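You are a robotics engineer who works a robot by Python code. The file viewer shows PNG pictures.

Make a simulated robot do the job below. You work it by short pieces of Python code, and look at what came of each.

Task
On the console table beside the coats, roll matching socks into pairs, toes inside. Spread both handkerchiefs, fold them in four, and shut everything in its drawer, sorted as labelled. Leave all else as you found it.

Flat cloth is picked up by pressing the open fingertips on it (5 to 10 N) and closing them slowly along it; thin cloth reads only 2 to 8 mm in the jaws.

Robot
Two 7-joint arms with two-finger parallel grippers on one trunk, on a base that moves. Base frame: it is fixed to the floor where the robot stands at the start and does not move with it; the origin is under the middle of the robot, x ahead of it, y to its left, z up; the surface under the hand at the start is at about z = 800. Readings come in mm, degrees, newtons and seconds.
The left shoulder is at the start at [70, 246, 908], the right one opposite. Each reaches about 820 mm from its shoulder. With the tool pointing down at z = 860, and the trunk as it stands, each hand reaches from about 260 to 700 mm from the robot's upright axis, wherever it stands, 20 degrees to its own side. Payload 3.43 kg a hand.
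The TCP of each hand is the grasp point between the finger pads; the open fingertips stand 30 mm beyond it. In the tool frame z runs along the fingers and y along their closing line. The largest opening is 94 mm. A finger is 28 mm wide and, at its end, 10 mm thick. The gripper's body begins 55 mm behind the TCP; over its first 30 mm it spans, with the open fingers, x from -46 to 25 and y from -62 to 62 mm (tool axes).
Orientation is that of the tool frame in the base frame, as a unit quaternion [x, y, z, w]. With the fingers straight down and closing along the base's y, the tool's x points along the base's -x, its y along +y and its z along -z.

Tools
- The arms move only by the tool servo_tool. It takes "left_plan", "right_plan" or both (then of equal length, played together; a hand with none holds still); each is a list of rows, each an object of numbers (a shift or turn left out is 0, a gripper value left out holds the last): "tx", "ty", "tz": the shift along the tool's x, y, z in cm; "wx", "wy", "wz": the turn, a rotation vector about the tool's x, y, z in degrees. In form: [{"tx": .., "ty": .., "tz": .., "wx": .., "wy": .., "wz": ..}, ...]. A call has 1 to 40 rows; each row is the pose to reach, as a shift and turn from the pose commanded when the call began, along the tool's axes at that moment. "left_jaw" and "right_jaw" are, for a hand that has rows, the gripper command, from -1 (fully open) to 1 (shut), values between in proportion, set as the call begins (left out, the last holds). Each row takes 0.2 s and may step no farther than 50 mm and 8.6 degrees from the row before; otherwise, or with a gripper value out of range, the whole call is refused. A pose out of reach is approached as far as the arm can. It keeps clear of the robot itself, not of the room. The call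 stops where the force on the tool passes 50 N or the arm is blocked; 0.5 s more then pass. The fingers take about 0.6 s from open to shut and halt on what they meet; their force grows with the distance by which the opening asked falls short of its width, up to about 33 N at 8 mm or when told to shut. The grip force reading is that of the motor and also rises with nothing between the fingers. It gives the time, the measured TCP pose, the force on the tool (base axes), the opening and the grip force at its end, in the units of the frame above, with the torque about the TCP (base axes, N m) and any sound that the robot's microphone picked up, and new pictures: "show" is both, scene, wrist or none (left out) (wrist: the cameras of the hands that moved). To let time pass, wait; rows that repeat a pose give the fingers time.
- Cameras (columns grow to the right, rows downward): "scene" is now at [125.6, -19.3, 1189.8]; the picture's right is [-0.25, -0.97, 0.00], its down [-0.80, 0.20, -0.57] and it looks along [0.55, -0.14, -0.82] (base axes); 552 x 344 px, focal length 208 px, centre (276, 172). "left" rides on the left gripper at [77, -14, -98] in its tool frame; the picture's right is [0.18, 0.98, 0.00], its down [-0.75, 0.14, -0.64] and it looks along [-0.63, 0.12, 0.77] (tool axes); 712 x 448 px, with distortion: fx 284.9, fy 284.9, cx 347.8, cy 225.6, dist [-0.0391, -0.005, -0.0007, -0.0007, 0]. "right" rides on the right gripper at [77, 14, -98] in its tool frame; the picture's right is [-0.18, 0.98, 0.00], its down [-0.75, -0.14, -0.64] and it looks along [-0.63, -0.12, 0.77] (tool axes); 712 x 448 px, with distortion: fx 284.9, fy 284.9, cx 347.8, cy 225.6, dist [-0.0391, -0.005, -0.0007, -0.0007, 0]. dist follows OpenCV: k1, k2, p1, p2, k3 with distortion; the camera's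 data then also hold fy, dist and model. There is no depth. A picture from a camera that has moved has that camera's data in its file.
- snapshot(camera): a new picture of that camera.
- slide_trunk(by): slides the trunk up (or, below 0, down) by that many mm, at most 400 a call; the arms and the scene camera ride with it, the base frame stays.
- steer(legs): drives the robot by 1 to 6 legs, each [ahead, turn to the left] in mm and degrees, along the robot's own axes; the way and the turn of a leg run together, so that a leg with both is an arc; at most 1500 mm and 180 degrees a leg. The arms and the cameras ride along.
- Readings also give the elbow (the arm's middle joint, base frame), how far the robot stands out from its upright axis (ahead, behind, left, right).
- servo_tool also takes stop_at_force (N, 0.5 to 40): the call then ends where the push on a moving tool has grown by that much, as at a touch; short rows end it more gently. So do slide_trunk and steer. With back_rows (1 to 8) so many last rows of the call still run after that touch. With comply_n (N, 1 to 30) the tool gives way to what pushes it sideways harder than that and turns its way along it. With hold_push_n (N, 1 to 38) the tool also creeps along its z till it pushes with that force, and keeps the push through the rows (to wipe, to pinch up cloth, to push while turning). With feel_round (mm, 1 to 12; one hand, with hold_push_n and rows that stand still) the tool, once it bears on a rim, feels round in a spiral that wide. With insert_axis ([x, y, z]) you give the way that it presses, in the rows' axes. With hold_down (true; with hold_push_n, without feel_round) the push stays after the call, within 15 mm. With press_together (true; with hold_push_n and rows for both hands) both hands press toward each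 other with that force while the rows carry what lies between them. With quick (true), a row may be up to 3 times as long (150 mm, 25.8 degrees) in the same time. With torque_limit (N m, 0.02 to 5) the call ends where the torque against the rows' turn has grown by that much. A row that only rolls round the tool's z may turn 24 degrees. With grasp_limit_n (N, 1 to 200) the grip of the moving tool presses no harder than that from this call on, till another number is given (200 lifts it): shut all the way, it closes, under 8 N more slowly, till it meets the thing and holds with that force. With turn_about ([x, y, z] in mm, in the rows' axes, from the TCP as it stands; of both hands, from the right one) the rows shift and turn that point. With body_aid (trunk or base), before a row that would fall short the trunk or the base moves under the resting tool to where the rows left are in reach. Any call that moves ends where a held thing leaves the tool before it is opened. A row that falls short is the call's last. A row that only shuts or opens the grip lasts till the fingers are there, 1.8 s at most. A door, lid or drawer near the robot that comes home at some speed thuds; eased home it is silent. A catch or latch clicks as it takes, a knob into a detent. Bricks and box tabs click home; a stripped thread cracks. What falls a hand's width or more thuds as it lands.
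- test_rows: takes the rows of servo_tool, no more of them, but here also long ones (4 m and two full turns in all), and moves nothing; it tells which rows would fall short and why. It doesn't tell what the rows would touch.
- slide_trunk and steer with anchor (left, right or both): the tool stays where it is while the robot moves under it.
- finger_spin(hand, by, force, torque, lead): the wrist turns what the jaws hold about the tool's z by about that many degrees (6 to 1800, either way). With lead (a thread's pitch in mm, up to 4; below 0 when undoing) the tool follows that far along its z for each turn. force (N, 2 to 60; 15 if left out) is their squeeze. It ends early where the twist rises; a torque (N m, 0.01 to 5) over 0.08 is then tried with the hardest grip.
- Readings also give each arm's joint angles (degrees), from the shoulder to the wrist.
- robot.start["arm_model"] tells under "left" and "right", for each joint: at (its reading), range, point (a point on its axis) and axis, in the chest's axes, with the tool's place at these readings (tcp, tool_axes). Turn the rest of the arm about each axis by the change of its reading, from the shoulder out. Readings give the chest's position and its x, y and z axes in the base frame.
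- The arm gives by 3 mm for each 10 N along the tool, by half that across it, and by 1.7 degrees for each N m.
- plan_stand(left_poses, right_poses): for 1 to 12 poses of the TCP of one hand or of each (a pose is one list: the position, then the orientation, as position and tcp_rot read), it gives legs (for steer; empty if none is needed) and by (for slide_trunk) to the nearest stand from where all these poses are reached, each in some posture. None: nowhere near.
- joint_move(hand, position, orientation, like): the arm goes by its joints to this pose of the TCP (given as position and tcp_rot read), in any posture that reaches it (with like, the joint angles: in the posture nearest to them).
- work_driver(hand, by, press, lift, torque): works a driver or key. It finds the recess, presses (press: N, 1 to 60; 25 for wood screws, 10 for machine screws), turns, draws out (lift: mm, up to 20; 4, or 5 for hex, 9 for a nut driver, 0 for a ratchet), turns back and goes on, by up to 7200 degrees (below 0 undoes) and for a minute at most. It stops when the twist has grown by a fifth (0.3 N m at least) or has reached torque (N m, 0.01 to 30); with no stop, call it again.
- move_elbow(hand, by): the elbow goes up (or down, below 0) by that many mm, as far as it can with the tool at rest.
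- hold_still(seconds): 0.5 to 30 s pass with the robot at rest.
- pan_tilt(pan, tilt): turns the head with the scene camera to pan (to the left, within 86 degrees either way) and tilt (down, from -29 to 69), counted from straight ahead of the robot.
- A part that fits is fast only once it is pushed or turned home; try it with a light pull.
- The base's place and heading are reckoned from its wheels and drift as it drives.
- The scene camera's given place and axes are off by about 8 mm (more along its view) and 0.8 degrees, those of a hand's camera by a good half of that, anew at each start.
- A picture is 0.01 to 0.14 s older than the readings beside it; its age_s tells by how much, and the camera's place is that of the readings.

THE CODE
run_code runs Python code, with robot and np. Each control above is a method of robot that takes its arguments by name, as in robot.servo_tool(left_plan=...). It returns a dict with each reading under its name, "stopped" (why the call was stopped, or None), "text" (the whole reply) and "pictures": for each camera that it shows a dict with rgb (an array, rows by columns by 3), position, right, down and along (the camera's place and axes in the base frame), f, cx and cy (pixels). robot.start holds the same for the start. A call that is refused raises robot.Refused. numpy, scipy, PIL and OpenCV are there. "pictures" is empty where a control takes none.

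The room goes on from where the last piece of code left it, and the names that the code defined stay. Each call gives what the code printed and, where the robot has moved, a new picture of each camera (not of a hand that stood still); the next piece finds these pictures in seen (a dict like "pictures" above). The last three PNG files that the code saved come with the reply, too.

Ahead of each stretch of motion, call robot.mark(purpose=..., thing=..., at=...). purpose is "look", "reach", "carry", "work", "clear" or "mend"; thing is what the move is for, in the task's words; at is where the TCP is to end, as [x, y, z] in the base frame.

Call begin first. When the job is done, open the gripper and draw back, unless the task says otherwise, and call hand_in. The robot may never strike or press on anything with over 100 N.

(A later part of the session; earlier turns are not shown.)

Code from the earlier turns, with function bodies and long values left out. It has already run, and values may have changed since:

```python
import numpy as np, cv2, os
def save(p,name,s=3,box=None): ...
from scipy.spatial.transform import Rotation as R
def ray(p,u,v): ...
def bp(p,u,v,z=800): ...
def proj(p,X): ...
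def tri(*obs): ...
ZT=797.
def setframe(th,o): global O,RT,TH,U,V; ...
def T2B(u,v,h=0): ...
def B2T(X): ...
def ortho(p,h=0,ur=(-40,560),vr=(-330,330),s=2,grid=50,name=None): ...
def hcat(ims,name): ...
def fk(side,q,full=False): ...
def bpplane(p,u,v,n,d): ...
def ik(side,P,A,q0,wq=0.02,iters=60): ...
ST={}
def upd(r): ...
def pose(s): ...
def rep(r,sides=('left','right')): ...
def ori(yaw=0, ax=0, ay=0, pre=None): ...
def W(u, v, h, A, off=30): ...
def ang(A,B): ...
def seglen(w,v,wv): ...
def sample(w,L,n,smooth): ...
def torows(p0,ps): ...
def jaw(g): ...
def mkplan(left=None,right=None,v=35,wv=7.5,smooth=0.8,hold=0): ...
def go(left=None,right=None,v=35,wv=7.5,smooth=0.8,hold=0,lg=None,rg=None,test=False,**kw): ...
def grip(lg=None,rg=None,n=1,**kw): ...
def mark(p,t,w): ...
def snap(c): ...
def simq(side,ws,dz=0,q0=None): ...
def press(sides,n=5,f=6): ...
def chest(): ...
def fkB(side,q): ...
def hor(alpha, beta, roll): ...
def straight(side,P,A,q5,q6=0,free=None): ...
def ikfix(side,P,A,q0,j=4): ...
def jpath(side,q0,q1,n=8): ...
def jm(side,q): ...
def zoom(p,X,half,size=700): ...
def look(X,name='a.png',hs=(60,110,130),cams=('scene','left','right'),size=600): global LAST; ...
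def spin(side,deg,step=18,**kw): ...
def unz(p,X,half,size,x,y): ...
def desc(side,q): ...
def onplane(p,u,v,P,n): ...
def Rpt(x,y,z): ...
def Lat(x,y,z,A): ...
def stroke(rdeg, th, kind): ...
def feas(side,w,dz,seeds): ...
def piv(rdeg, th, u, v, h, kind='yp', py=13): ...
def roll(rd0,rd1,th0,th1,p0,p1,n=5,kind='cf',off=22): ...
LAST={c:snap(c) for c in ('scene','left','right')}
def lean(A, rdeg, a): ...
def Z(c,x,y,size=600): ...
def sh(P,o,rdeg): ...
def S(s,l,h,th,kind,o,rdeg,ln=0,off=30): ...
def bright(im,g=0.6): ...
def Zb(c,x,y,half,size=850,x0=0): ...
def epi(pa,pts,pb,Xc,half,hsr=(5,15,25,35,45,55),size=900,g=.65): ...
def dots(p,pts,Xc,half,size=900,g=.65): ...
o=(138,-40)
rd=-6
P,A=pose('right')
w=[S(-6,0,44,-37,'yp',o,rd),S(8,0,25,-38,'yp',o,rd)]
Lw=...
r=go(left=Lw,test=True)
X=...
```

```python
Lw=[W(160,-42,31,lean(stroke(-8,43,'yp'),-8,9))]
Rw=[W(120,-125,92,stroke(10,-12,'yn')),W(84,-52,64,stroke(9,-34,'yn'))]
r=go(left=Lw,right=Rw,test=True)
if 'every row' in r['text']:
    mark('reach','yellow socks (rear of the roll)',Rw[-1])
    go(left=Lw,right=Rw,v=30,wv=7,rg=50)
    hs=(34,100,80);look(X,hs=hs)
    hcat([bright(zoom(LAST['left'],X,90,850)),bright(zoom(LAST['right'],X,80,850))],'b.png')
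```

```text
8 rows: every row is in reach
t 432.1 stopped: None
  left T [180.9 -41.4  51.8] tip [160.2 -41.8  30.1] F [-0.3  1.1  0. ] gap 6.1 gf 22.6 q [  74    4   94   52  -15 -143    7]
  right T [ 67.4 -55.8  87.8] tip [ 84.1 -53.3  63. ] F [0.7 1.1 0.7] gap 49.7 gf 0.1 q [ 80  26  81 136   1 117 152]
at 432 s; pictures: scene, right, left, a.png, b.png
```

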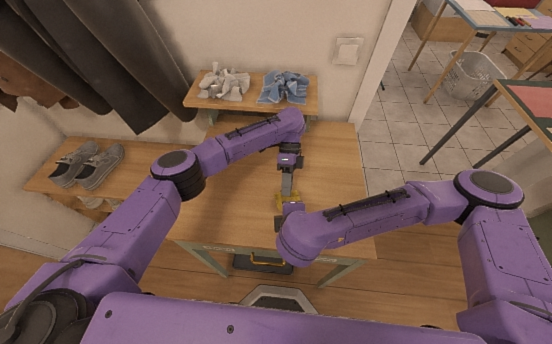

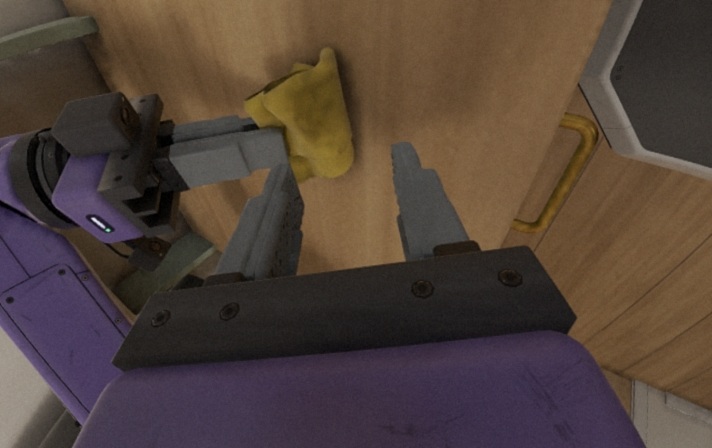

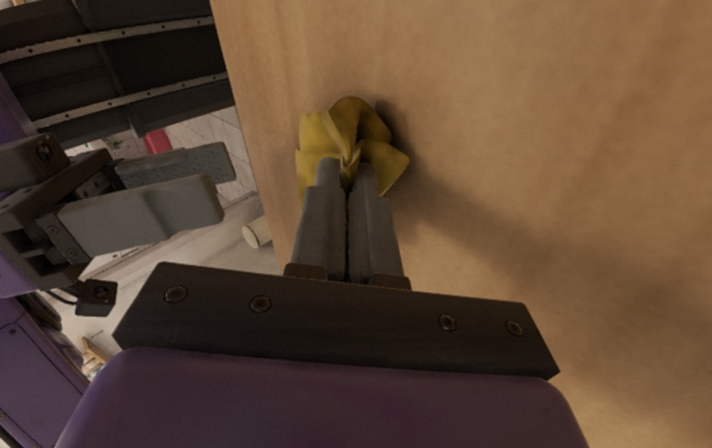

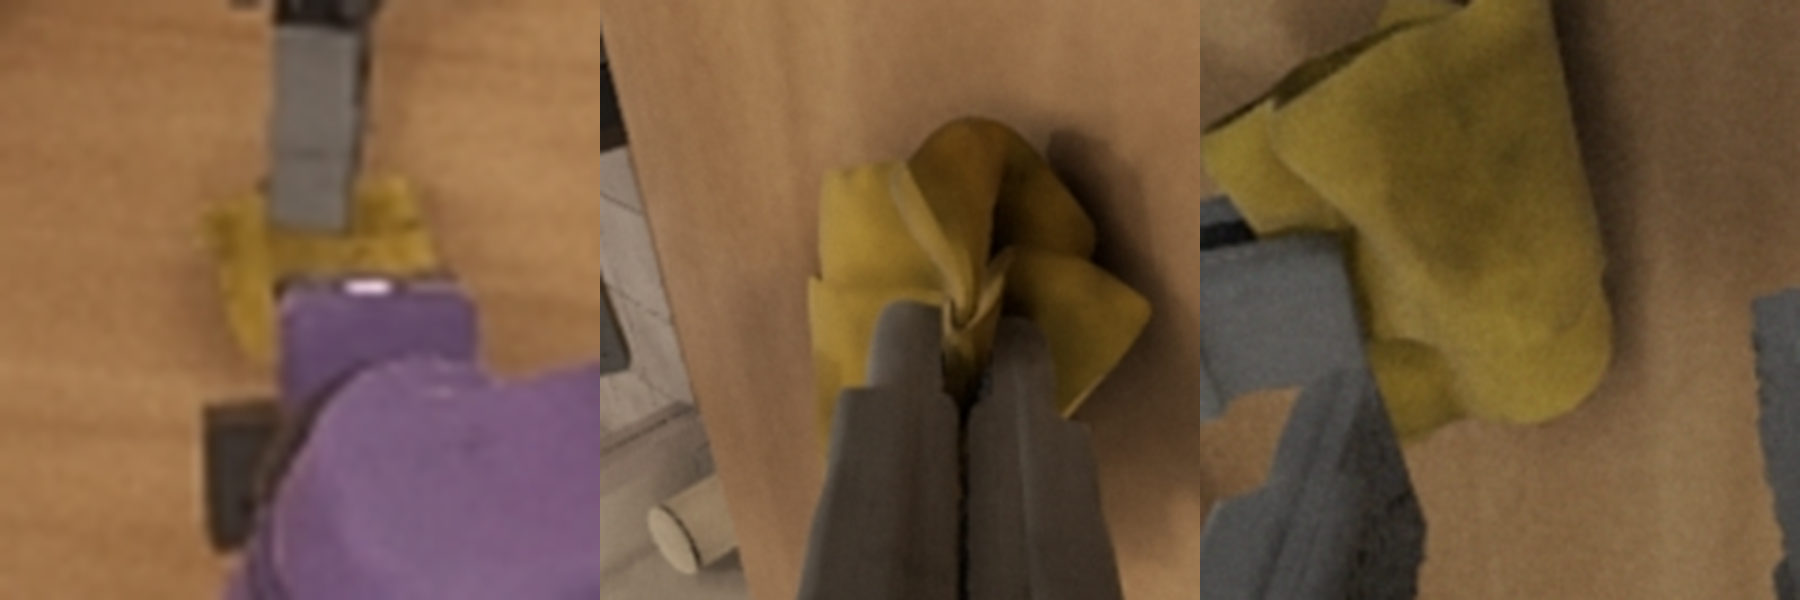

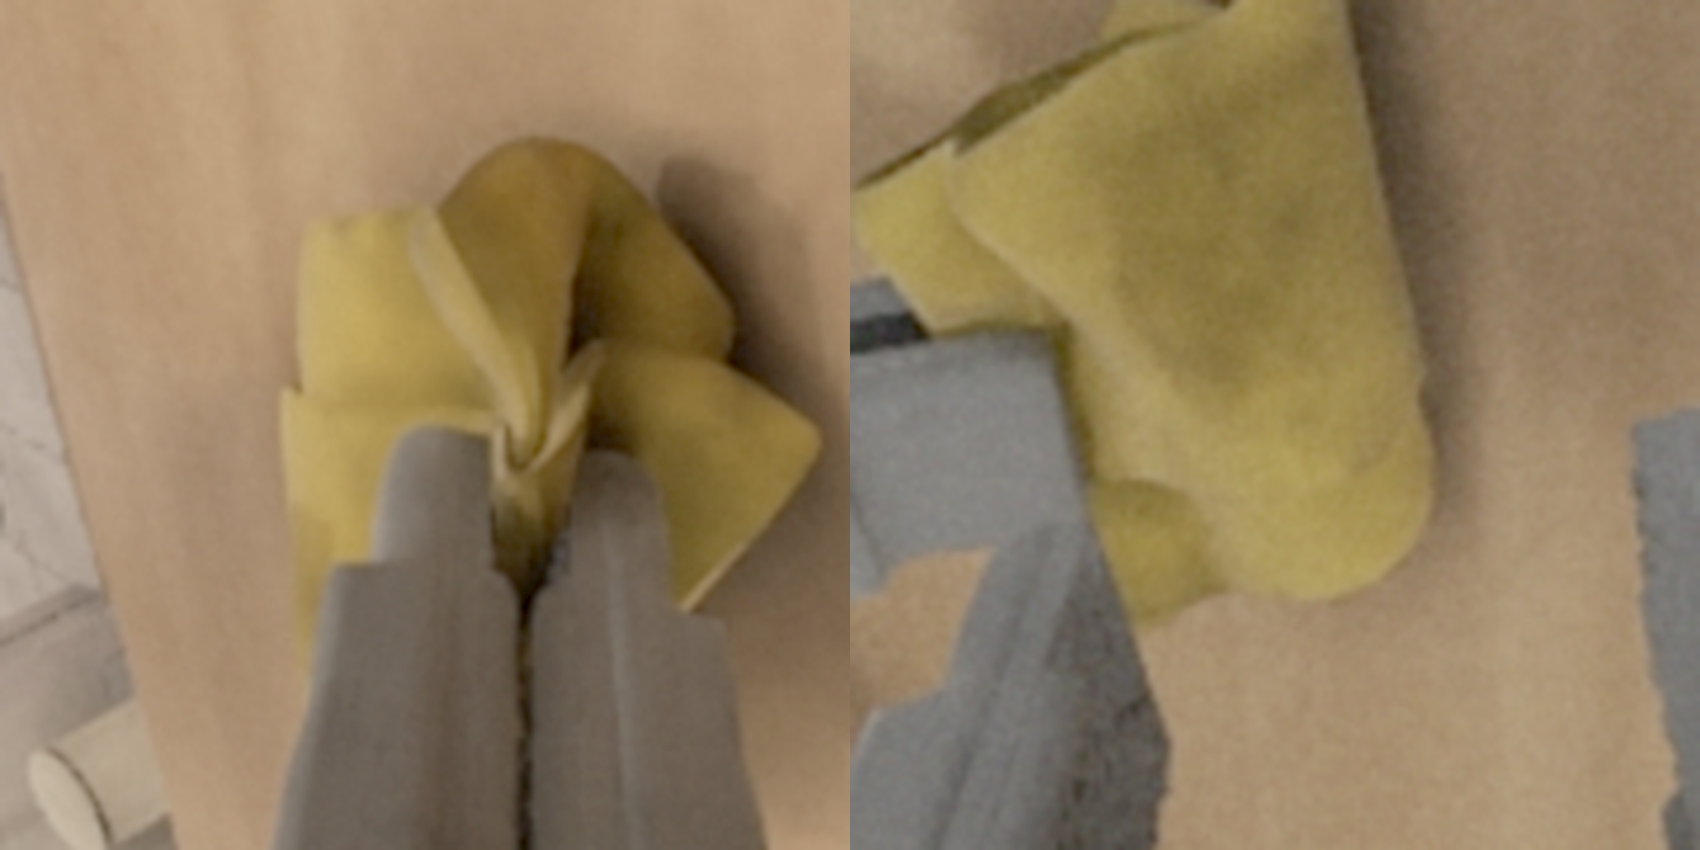

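```python
o=(110,-50);rd=6
for nm,z in (('L innerleft',Z('left',824,180)),('L left',Z('left',810,285)),('L right',Z('left',820,440)),('R right',Z('right',1552,10)),('R mid',Z('right',1585,170)),('R left',Z('right',1612,330))):
    print(nm,[sh(bp(*z,ZT+h),o,rd).tolist() for h in (8,14,20,26,32)])
P,A=pose('left');print('left tip',sh(P+30*A[:,2],o,rd),[sh(P+30*A[:,2]+a*14*A[:,0]+b*13*A[:,1],o,rd).tolist() for a in (1,-1) for b in (1,-1)])
```

```text
L innerleft [[-9.2, 23.1, 8.0], [-0.8, 25.8, 14.0], [7.6, 28.5, 20.0], [16.0, 31.2, 26.0], [24.4, 33.9, 32.0]]
L left [[-23.0, -3.8, 8.0], [-13.9, 0.3, 14.0], [-4.7, 4.4, 20.0], [4.4, 8.5, 26.0], [13.5, 12.7, 32.0]]
L right [[-34.5, -53.0, 8.0], [-24.8, -46.2, 14.0], [-15.1, -39.5, 20.0], [-5.3, -32.7, 26.0], [4.4, -26.0, 32.0]]
R right [[13.2, -40.8, 8.0], [8.6, -42.4, 14.0], [3.9, -44.0, 20.0], [-0.7, -45.6, 26.0], [-5.3, -47.2, 32.0]]
R mid [[11.1, -14.8, 8.0], [6.6, -17.4, 14.0], [2.0, -20.0, 20.0], [-2.5, -22.7, 26.0], [-7.1, -25.3, 32.0]]
R left [[10.0, 16.2, 8.0], [5.5, 12.4, 14.0], [1.0, 8.6, 20.0], [-3.5, 4.7, 26.0], [-8.0, 0.9, 32.0]]
left tip [50.8  2.9 30.1] [[63.0, 12.7, 19.2], [45.2, 20.0, 36.7], [56.3, -14.1, 23.4], [38.5, -6.9, 40.9]]
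at 432 s; pictures: none, as the robot has not moved
```

```python
w=[S(-7,-7,45,-37,'yn',o,rd+1),S(6,-7,27,-38,'yn',o,rd+1)]
mark('reach','yellow socks (roll)',w[-1])
r=go(right=w,v=16,stop_at_force=8)
if not r['stopped']:
    go(right=[S(24,-7,16.5,-38,'yn',o,rd+1)],v=12,rg=0,hold=4,grasp_limit_n=22)
    if ST['right_grasp_force']>2:
        Lw=[W(176,-42,49,lean(stroke(-8,42,'yp'),-8,9)),W(180,10,105,lean(stroke(-8,24,'yp'),-8,10)),W(205,70,200,stroke(-15,-5,'yp'))]
        mark('clear','yellow socks (roll)',Lw[-1])
        grip(lg=18)
        go(left=Lw,v=38,wv=8)
look(X,hs=(34,80,90));print(ST['right_finger_gap'],ST['right_grasp_force'])
print({k:v for k,v in ST.items() if 'stand' in k or 'out' in k or 'chest' in k or 'base' in k})
```

```text
t 434.5 stopped: None
  right T [ 98.9 -58.1  50.5] tip [117.2 -55.9  26.8] F [ 1.  -0.1  0.8] gap 49.7 gf 0.1 q [ 76  27  77 131  -6 111 155]
t 436.9 stopped: None
  right T [116.6 -55.9  42.3] tip [135.  -53.5  18.8] F [-0.1 -0.   6.1] gap 10.6 gf 18.3 q [ 74  27  78 128  -5 107 155]
t 442.2 stopped: None
  left T [180.6 -41.3  52.1] tip [159.9 -42.   30.4] F [-0.1  1.5  0.5] gap 18.2 gf 0.0 q [  74    4   94   52  -15 -142    7]
t 444.7 stopped: None
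  left T [202.8  70.7 230.5] tip [205.3  69.9 200.6] F [ 0.2 -0.7 -0.2] gap 18.2 gf 0.1 q [  86   38  110  105  -44 -132   10]
10.6 17.9
{'stands out': [530.0, 270.0, 480.0, 420.0], 'chest position': [78.7, 0.1, 1119.1], 'chest axes': [[0.9353, -0.3539, 0.0002], [0.3539, 0.9353, 0.0], [-0.0002, 0.0001, 1.0]], "left joints allow a turn about the tool's z of": [200.0, -250.0], "right joints allow a turn about the tool's z of": [90.0, -250.0], 'left hand out of reach, approached as far as the arm can': 'row 7 (row 7: joint 2 at its end (1 is at the shoulder); short by 12.0 mm and 0.0 degrees)'}
at 445 s; pictures: scene, right, left, a.png
```

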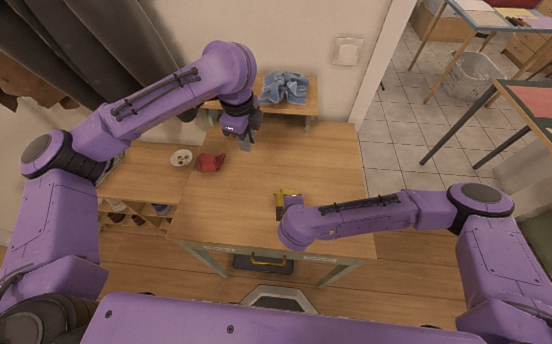

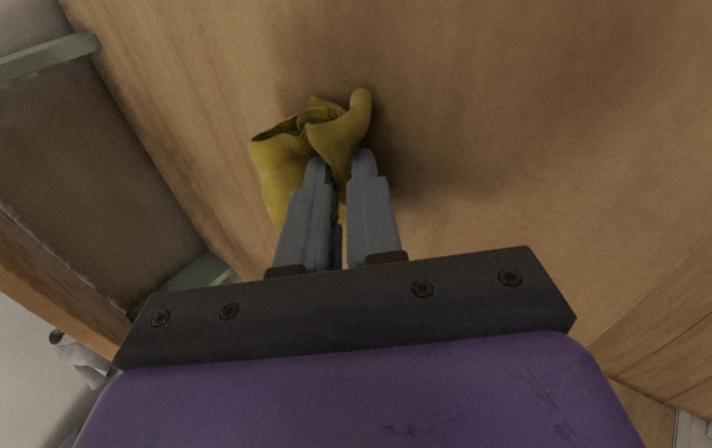

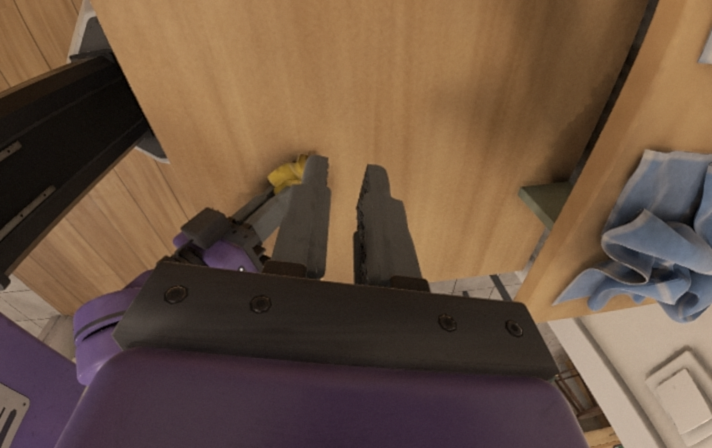

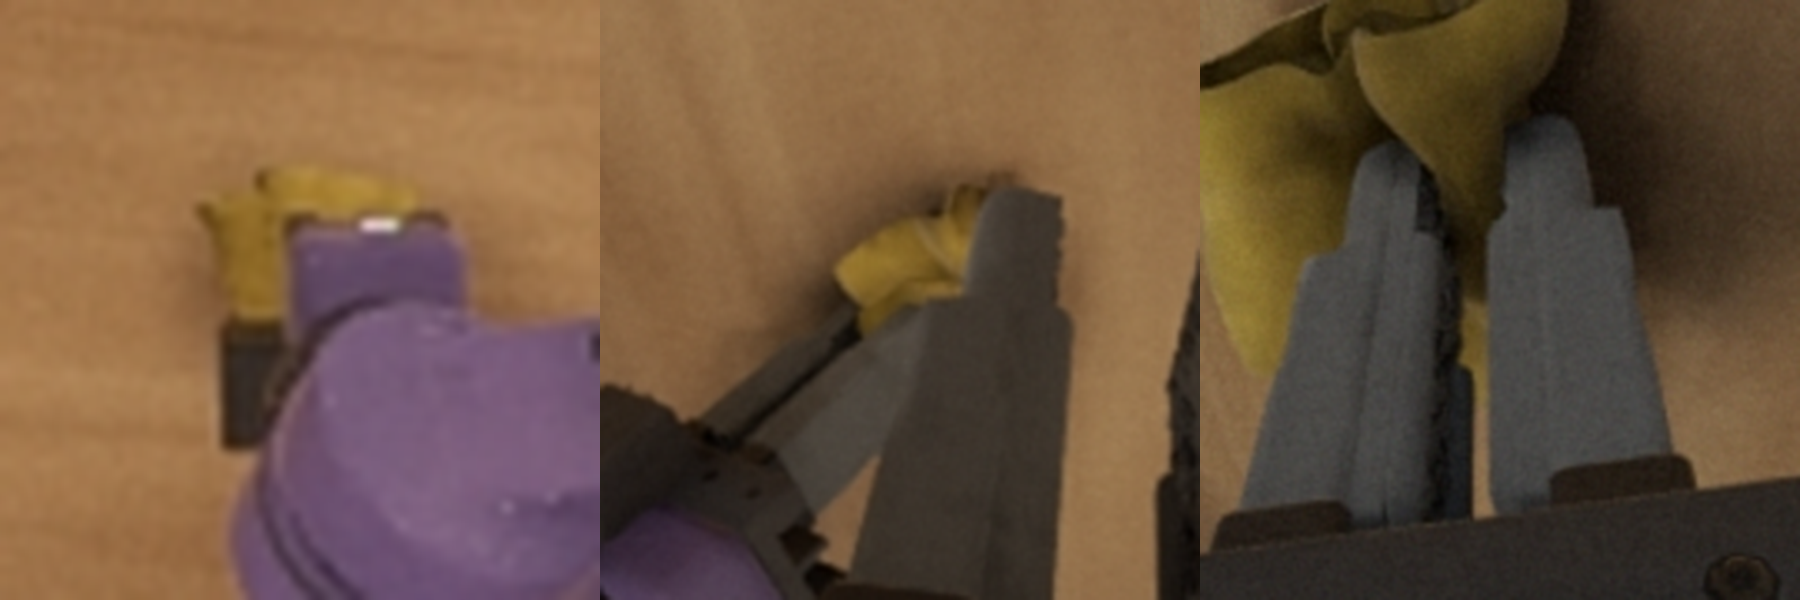

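```python
Rw=[W(135,-35,45,stroke(14,-38,'yn')),W(125,100,55,stroke(38,-38,'yn')),W(112,232,45,stroke(55,-38,'yn')),W(100,222,20,stroke(56,-32,'yn'))]
r=go(right=Rw,test=True)
if 'every row' in r['text']:
    mark('carry','yellow socks (roll)',Rw[-1])
    go(right=Rw,v=32,wv=7)
    mark('clear','yellow socks (roll)',W(98,219,32,stroke(56,-42,'yn')))
    go(right=[W(100,222,23,stroke(56,-28,'yn'))],rg=28,v=10)
    go(right=[W(98,219,33,stroke(56,-42,'yn'))],rg=54,v=10,wv=5)
    X=T2B(110,235,20);hs=(30,60,100);look(X,hs=hs)
```

```text
11 rows: every row is in reach
t 447.7 stopped: None
  right T [ 90.3 207.9  44.5] tip [ 99.2 221.2  19.1] F [-0.2 -1.4  4.2] gap 9.2 gf 20.4 q [ 70 -10  86  86  26  77 115]
t 449.2 stopped: None
  right T [ 91.7 211.2  48.2] tip [ 99.6 222.8  21.6] F [-0.6 -0.1  1.5] gap 28.1 gf 0.0 q [ 71 -13  87  82  30  81 111]
t 450.8 stopped: None
  right T [ 87.4 202.2  55.3] tip [ 98.6 218.9  33. ] F [-1.   0.1  0. ] gap 54.2 gf 0.1 q [ 67  -5  85  95  15  72 123]
at 451 s; pictures: scene, right, a.png
```

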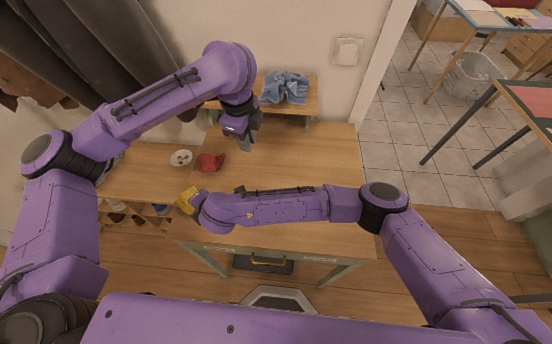

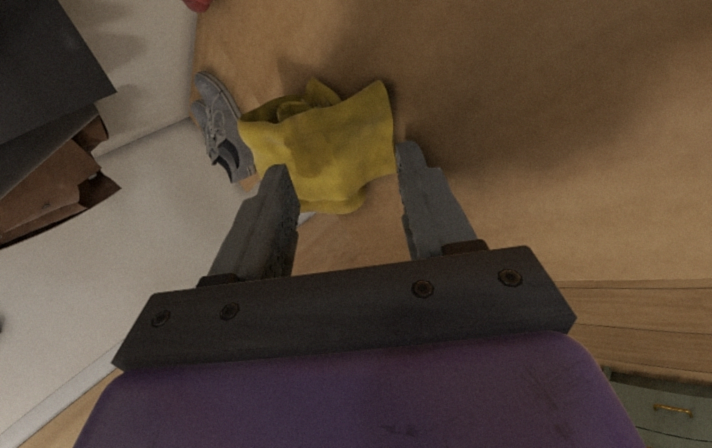

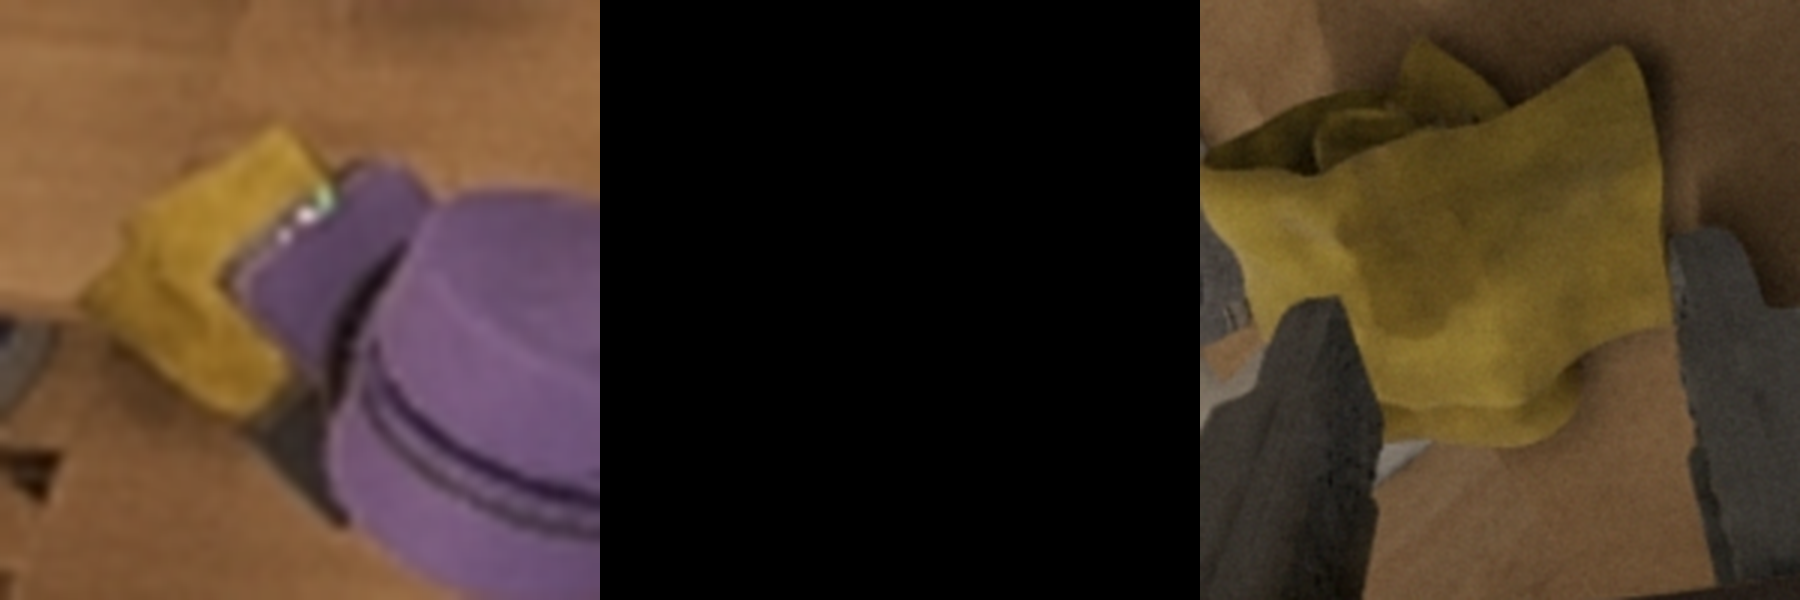

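```python
LAST={c:snap(c) for c in ('scene','left','right')}
Xb=T2B(440,-10,215)
hcat([bright(zoom(LAST['scene'],Xb,34,850),.9),bright(zoom(LAST['left'],T2B(430,0,210),105,850),.8)],'a.png')
print(robot.start['text'][:1500])
```

```text
time: 0.0
left_position: [545.4, 135.4, 862.6]
left_tcp_rot: [0.0, 1.0, 0.0, 0.0]
left_contact_force: [0.0, 0.0, 0.0]
left_ft_torque: [0.0, 0.0, 0.0]
left_finger_gap: 94.0
left_grasp_force: 0.0
left_joint angles: [151.2, -3.7, 14.2, 82.6, 19.3, -81.1, 38.8]
left_elbow: [234.0, 220.0, 1147.0]
right_position: [363.0, -218.8, 848.0]
right_tcp_rot: [-0.001, 1.0, 0.0, 0.001]
right_contact_force: [0.0, 0.0, 0.0]
right_ft_torque: [0.0, 0.0, 0.0]
right_finger_gap: 94.0
right_grasp_force: 0.1
right_joint angles: [152.2, 60.8, 49.6, 129.8, -26.0, -104.9, 90.7]
right_elbow: [162.0, -488.0, 1042.0]
trunk travel left (down, up): [-488.0, 352.0]
robot x, y, heading: [1.1, 0.8, -0.3]
stands out: [600.0, 270.0, 310.0, 560.0]
chest position: [0.1, -0.1, 908.4]
chest axes: [[1.0, 0.0, -0.0001], [0.0, 1.0, 0.0001], [0.0001, -0.0001, 1.0]]
head pan, tilt: [-14.3, 55.2]
at 451 s; pictures: a.png
```

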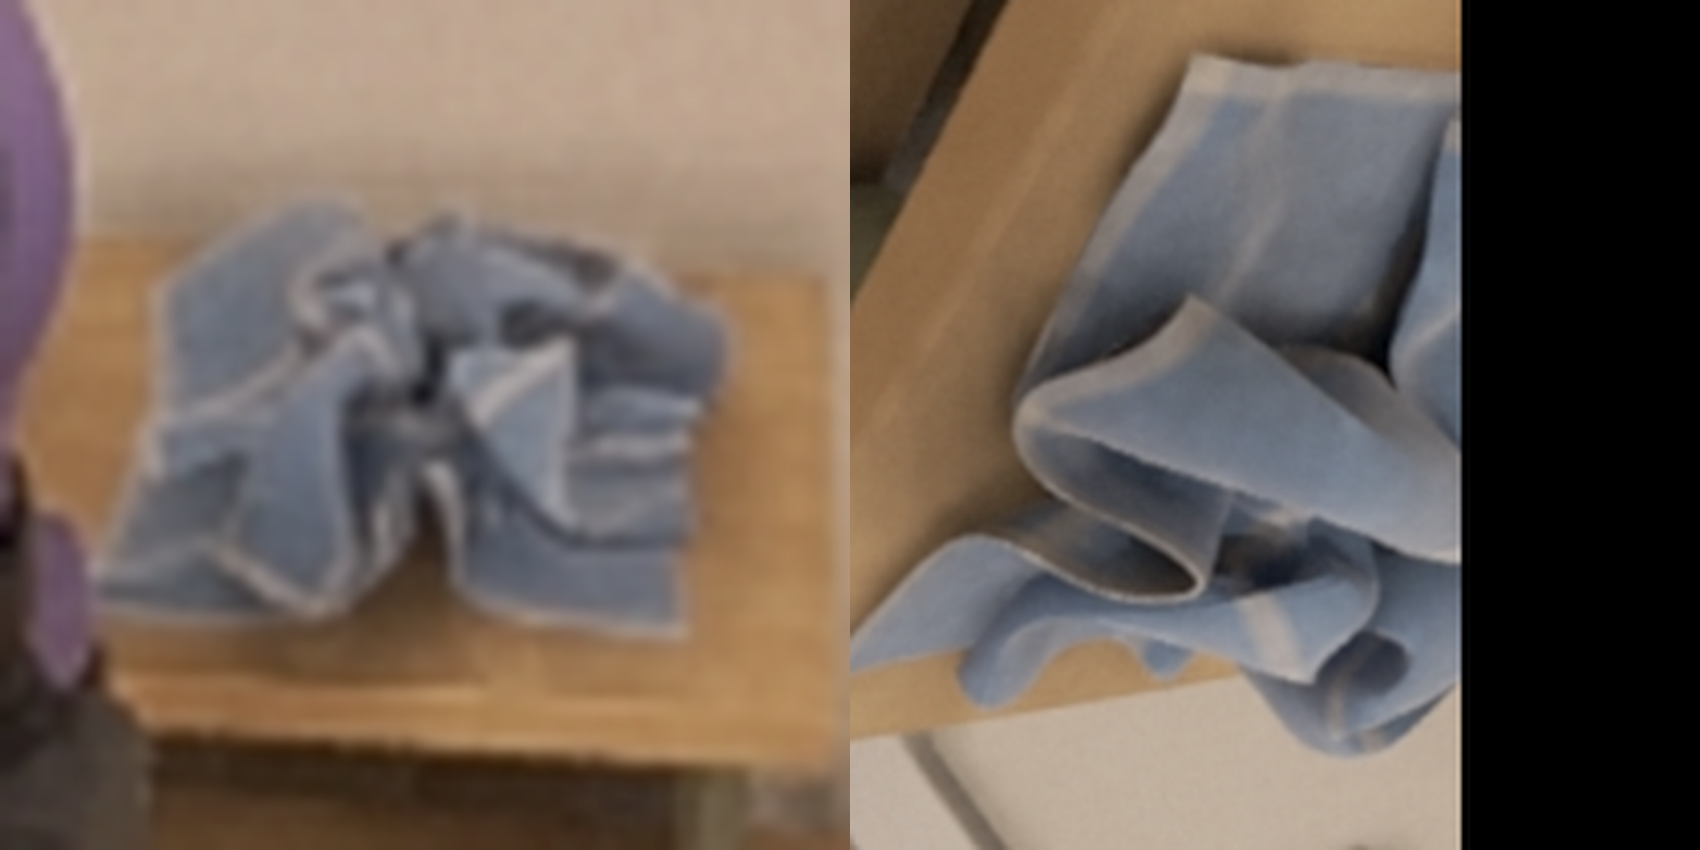

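```python
def tl(yaw,tilt,kind='yp'):
    # jaws along heading yaw+90; tool leans so that it points toward heading 'yaw' by tilt degrees
    r=np.radians(yaw);a=RT@np.array([-np.sin(r),np.cos(r),0])
    return R.from_rotvec(-a*np.radians(tilt)).as_matrix()@stroke(yaw+90,0,kind)
Rw=[W(84,198,62,stroke(56,-40,'yn')),W(85,60,115,stroke(60,-22,'yn')),W(120,-90,140,stroke(70,-5,'yn'))]
r=go(right=Rw,test=True)
mark('clear','yellow socks (roll)',Rw[-1])
go(right=Rw,v=40,wv=8,rg=24)
X=T2B(110,235,20)
ya=snap('scene')
r=robot.slide_trunk(by=110);rep(r)
Lw=[W(352,60,275,tl(0,16,'yp'))]
Rw=[W(356,-72,275,tl(0,18,'yn'))]
r=go(left=Lw,right=Rw,test=True)
hcat([zoom(ya,T2B(170,235,20),42,800)],'a.png')
print(ST['trunk travel left (down, up)'])
```

```text
11 rows: every row is in reach
t 453.3 stopped: None
  right T [118.1 -92.7 169.4] tip [119.1 -90.2 139.5] F [ 0.8  1.  -0.3] gap 24.1 gf 0.0 q [ 95  36  92 118  61 105  70]
t 455.2 stopped: None
  left T [203.2  70.8 339.1] tip [205.6  70.  309.2] F [-0.5  0.   0. ] gap 18.2 gf 0.1 q [  86   38  111  105  -44 -133   10]
  right T [118.5 -92.7 278.7] tip [119.5 -90.2 248.8] F [ 0.2  0.4 -0.6] gap 24.1 gf 0.1 q [ 95  35  92 118  61 105  70]
16 rows: every row is in reach
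[-809.0, 31.0]
at 455 s; pictures: scene, right, left, a.png
```

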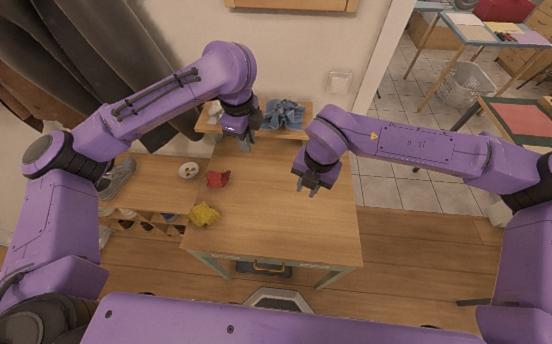

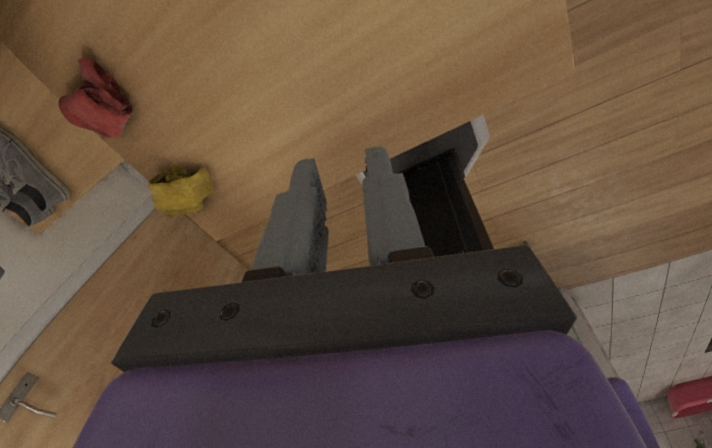

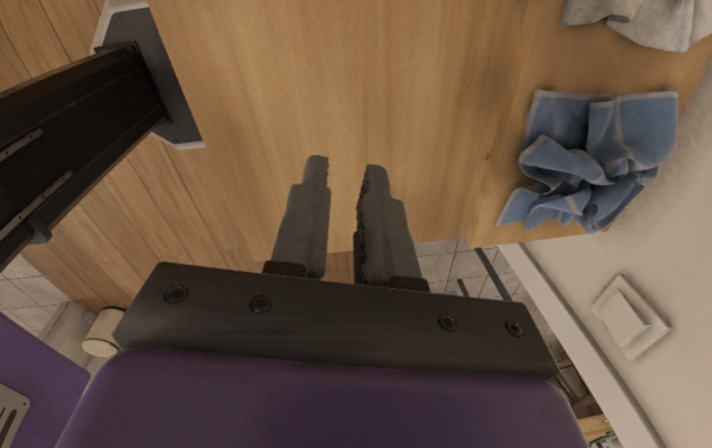

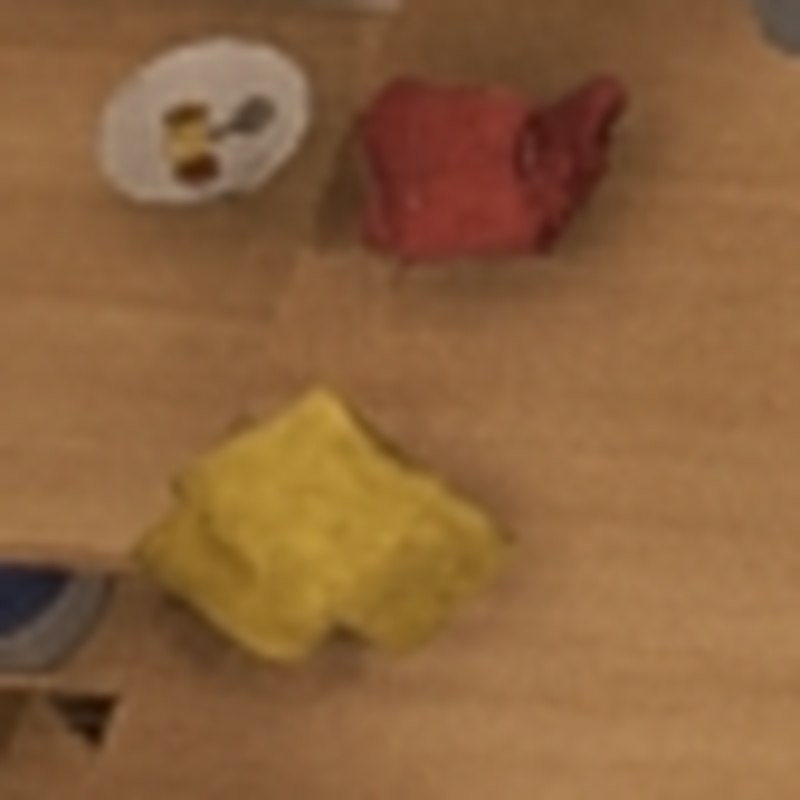

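```python
ya=snap('left')
Lw=[W(362,72,272,tl(0,16,'yp'))]
Rw=[W(366,-92,272,tl(0,20,'yn'))]
r=go(left=Lw,right=Rw,test=True)
if 'every row' in r['text']:
    mark('reach','blue handkerchief (front corners)',Lw[-1])
    go(left=Lw,right=Rw,v=35,wv=8,lg=24,rg=24)
    X=T2B(400,0,205);hs=(40,170,150);look(X,hs=hs)
    hcat([bright(zoom(ya,T2B(450,-10,215),100,900),.8)],'b.png')
```

```text
16 rows: every row is in reach
t 458.8 stopped: None
  left T [353.4  71.6 302.2] tip [361.7  71.6 273.4] F [ 0.2 -0.3 -0.1] gap 24.1 gf 0.2 q [  89   26  100   76  -71 -108   83]
  right T [355.6 -91.5 300.4] tip [365.7 -91.5 272.2] F [0.5 0.1 1. ] gap 24.1 gf 0.2 q [100  16  83  71  56  93  28]
at 459 s; pictures: scene, right, left, a.png, b.png
```

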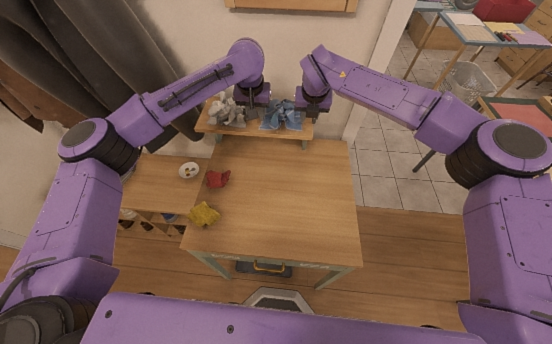

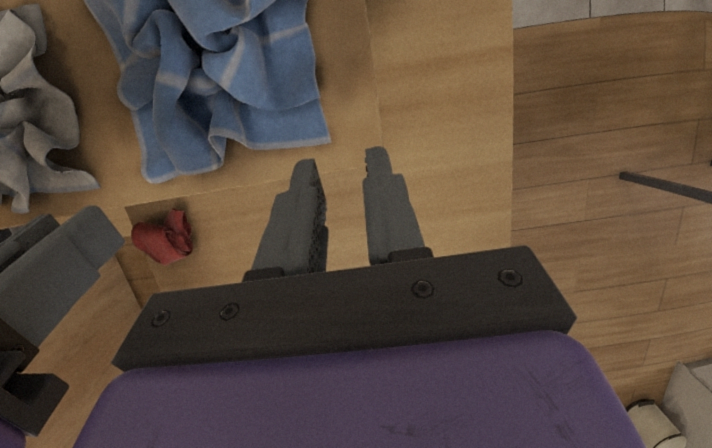

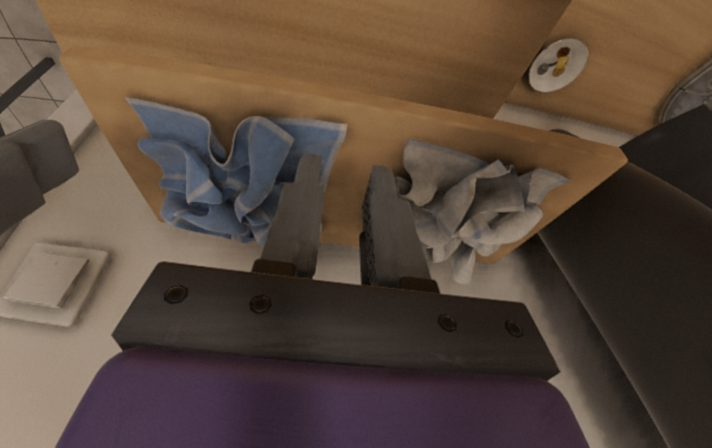

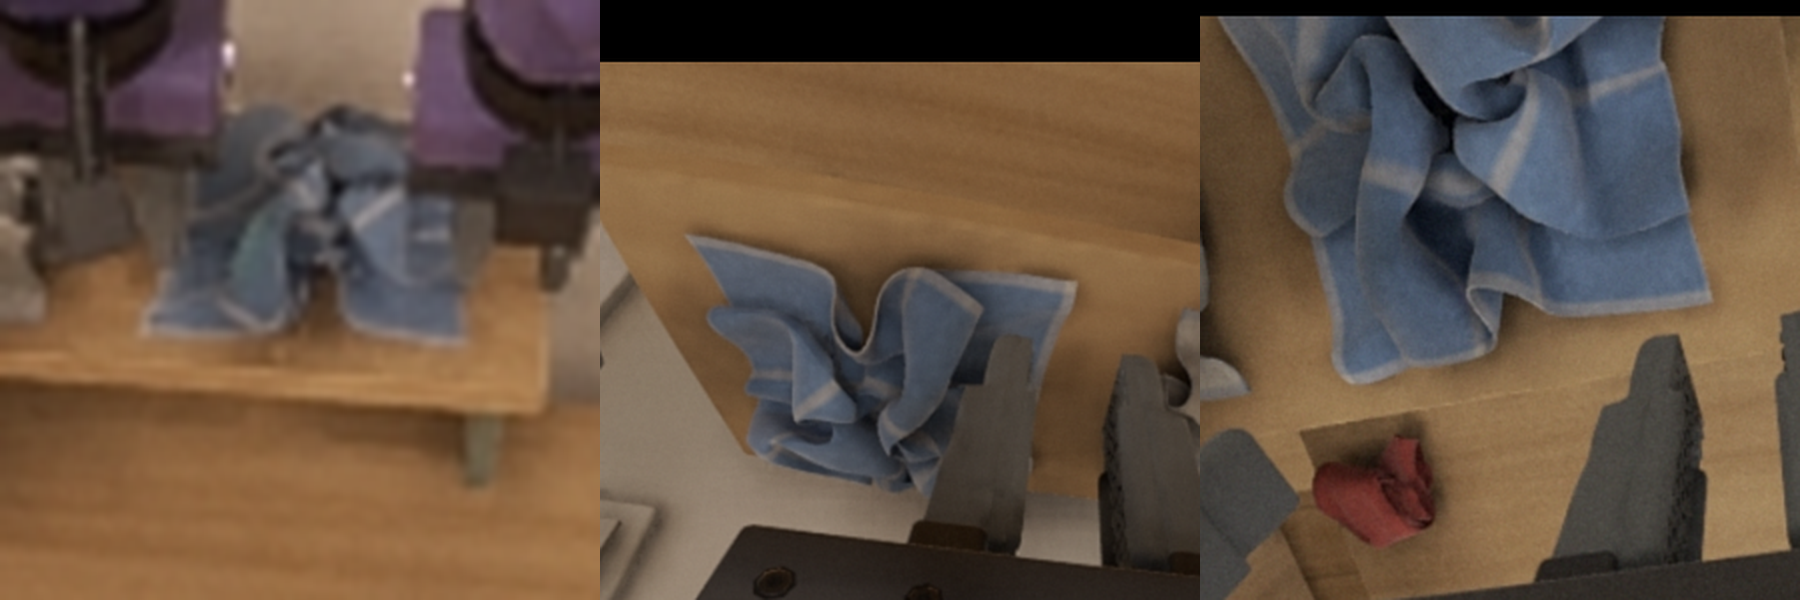

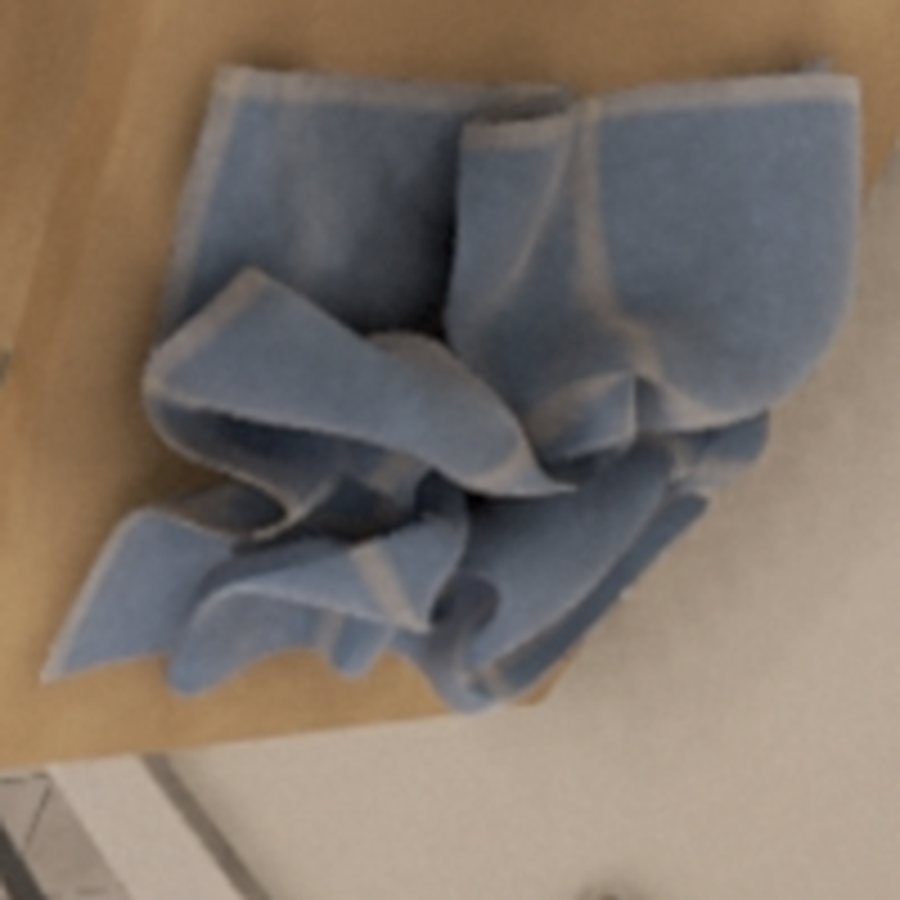

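```python
pl,pr=LAST['left'],LAST['right']
cR,e=tri(Z('left',687,235),Z('right',1712,302));print('right corner',B2T(cR),e)
cL,e=tri(Z('left',1077,282),(ya,*unz(ya,T2B(450,-10,215),100,900,222,66)));print('left corner',B2T(cL),e,proj(pr,cL))
cF,e=tri(Z('left',983,308),(ya,*unz(ya,T2B(450,-10,215),100,900,252,266)));print('flap',B2T(cF),e)
i1,_=ortho(pl,h=199,ur=(330,560),vr=(-140,330),s=2.6,grid=20);i2,_=ortho(pr,h=199,ur=(330,560),vr=(-140,100),s=2.6,grid=20)
hcat([bright(i1,.8),bright(i2,.8)],'b.png')
```

```text
right corner [384.5 -78.7 206. ] [1.2324974811882652, 1.232497481188221]
left corner [379.1  71.3 197.7] [2.3939542091061705, 2.3939542091062194] [[158.4 181.6]]
flap [391.2  35.1 209. ] [2.2186335622326676, 2.2186335622324735]
at 459 s; pictures: b.png
```

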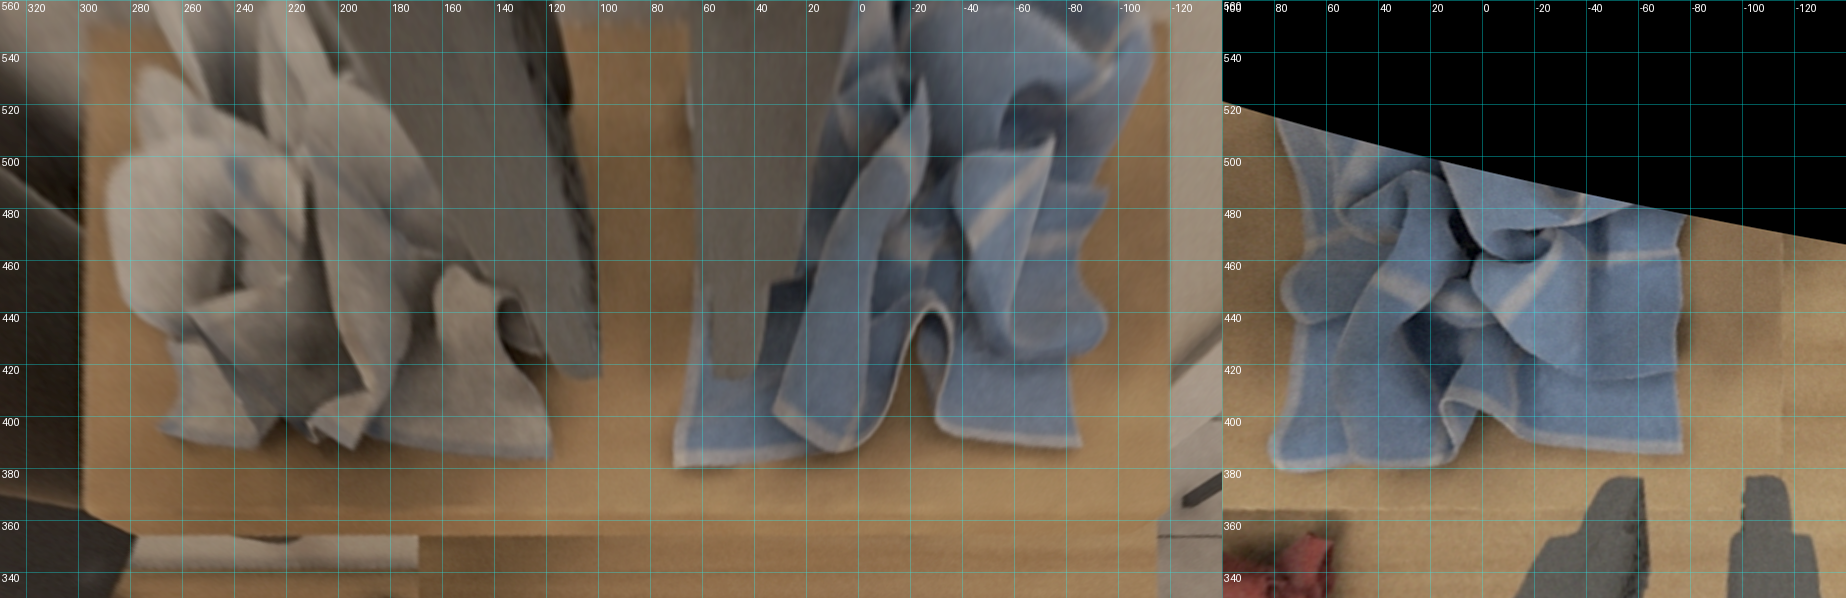

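```python
def CP(u,v,h,A):
    # pose with the lowest edge of the fingertips at u,v,h
    sg=-np.sign(A[2,0]) if abs(A[2,0])>0.03 else 0
    return (T2B(u,v,h)-29*A[:,2]-sg*12*A[:,0],A)
for yl,yr,tlft,trt in ((-15,20,20,24),(-25,30,24,28)):
    AL=tl(yl,tlft,'yp');AR=tl(yr,trt,'yn')
    Lw=[CP(376,60,230,AL),CP(384,58,204,AL)];Rw=[CP(380,-69,230,AR),CP(389,-65,204,AR)]
    r=go(left=Lw,right=Rw,test=True)
```

```text
5 rows: every row is in reach
7 rows: every row is in reach
at 459 s; pictures: scene
```

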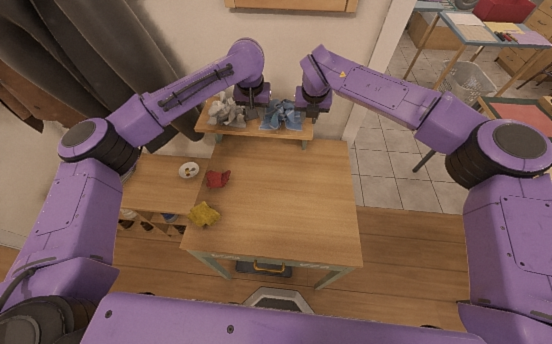

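```python
from scipy.spatial import cKDTree
def handpts(side,w,gap=24):
    P,A=w;pts=[]
    def box(x,y,z,s=6):
        g=np.stack(np.meshgrid(*[np.linspace(a,b,max(2,int((b-a)/s)+1)) for a,b in (x,y,z)]),-1).reshape(-1,3);pts.append(g)
    box((-46,25),(-62,62),(-85,-55));box((-36,36),(-48,48),(-130,-85));box((-45,45),(-45,45),(-235,-130),10)
    box((-14,14),(-gap/2-10,gap/2+10),(8,30));box((-16,16),(-gap/2-20,gap/2+20),(-55,8))
    s=-1 if side=='left' else 1
    box((60,102),(s*14-24,s*14+24),(-128,-88))
    return np.concatenate(pts)@A.T+P
def handgap(wl,wr,gl=24,gr=24):return cKDTree(handpts('left',wl,gl)).query(handpts('right',wr,gr))[0].min()
for yl,yr,tlft,trt in ((-15,20,20,24),(-20,25,22,26),(-25,30,24,28)):
    AL=tl(yl,tlft,'yp');AR=tl(yr,trt,'yn');print(yl,yr,handgap(CP(384,58,204,AL),CP(389,-65,204,AR)))
```

```text
-15 20 5.317687496619122
-20 25 10.894422496583394
-25 30 17.382663258037148
at 459 s; pictures: none, as the robot has not moved
```

```python
AL=tl(-20,22,'yp');AR=tl(25,26,'yn')
Lw=[CP(376,62,232,AL),CP(387,59,208,AL)];Rw=[CP(383,-72,232,AR),CP(395,-66,208,AR)]
mark('reach','blue handkerchief (front corners)',Lw[-1])
go(left=Lw,right=Rw,v=25,wv=7,lg=22,rg=22)
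press(('left','right'),4,6)
X=T2B(390,0,205);hs=(40,170,150);look(X,hs=hs)
```

```text
t 460.8 stopped: None
  left T [387.2  58.8 239.1] tip [397.8  55.  211.3] F [-0.1 -0.6  0.4] gap 21.2 gf 0.1 q [ 80  25 103  71 -85 -90  52]
  right T [393.3 -66.8 240.1] tip [405.4 -61.2 213.2] F [-0.4  0.   1.6] gap 21.1 gf 0.1 q [90 14 86 64 60 74  7]
t 461.7 stopped: None
  left T [388.4  58.4 237.1] tip [399.1  54.5 209.3] F [-0.7 -0.1  6.3] gap 21.2 gf 0.0 q [ 80  25 103  71 -85 -89  52]
  right T [393.4 -65.  238.4] tip [405.5 -59.5 211.5] F [-0.7 -0.9  1.2] gap 21.1 gf 0.1 q [90 14 86 63 60 74  7]
at 462 s; pictures: scene, right, left, a.png
```

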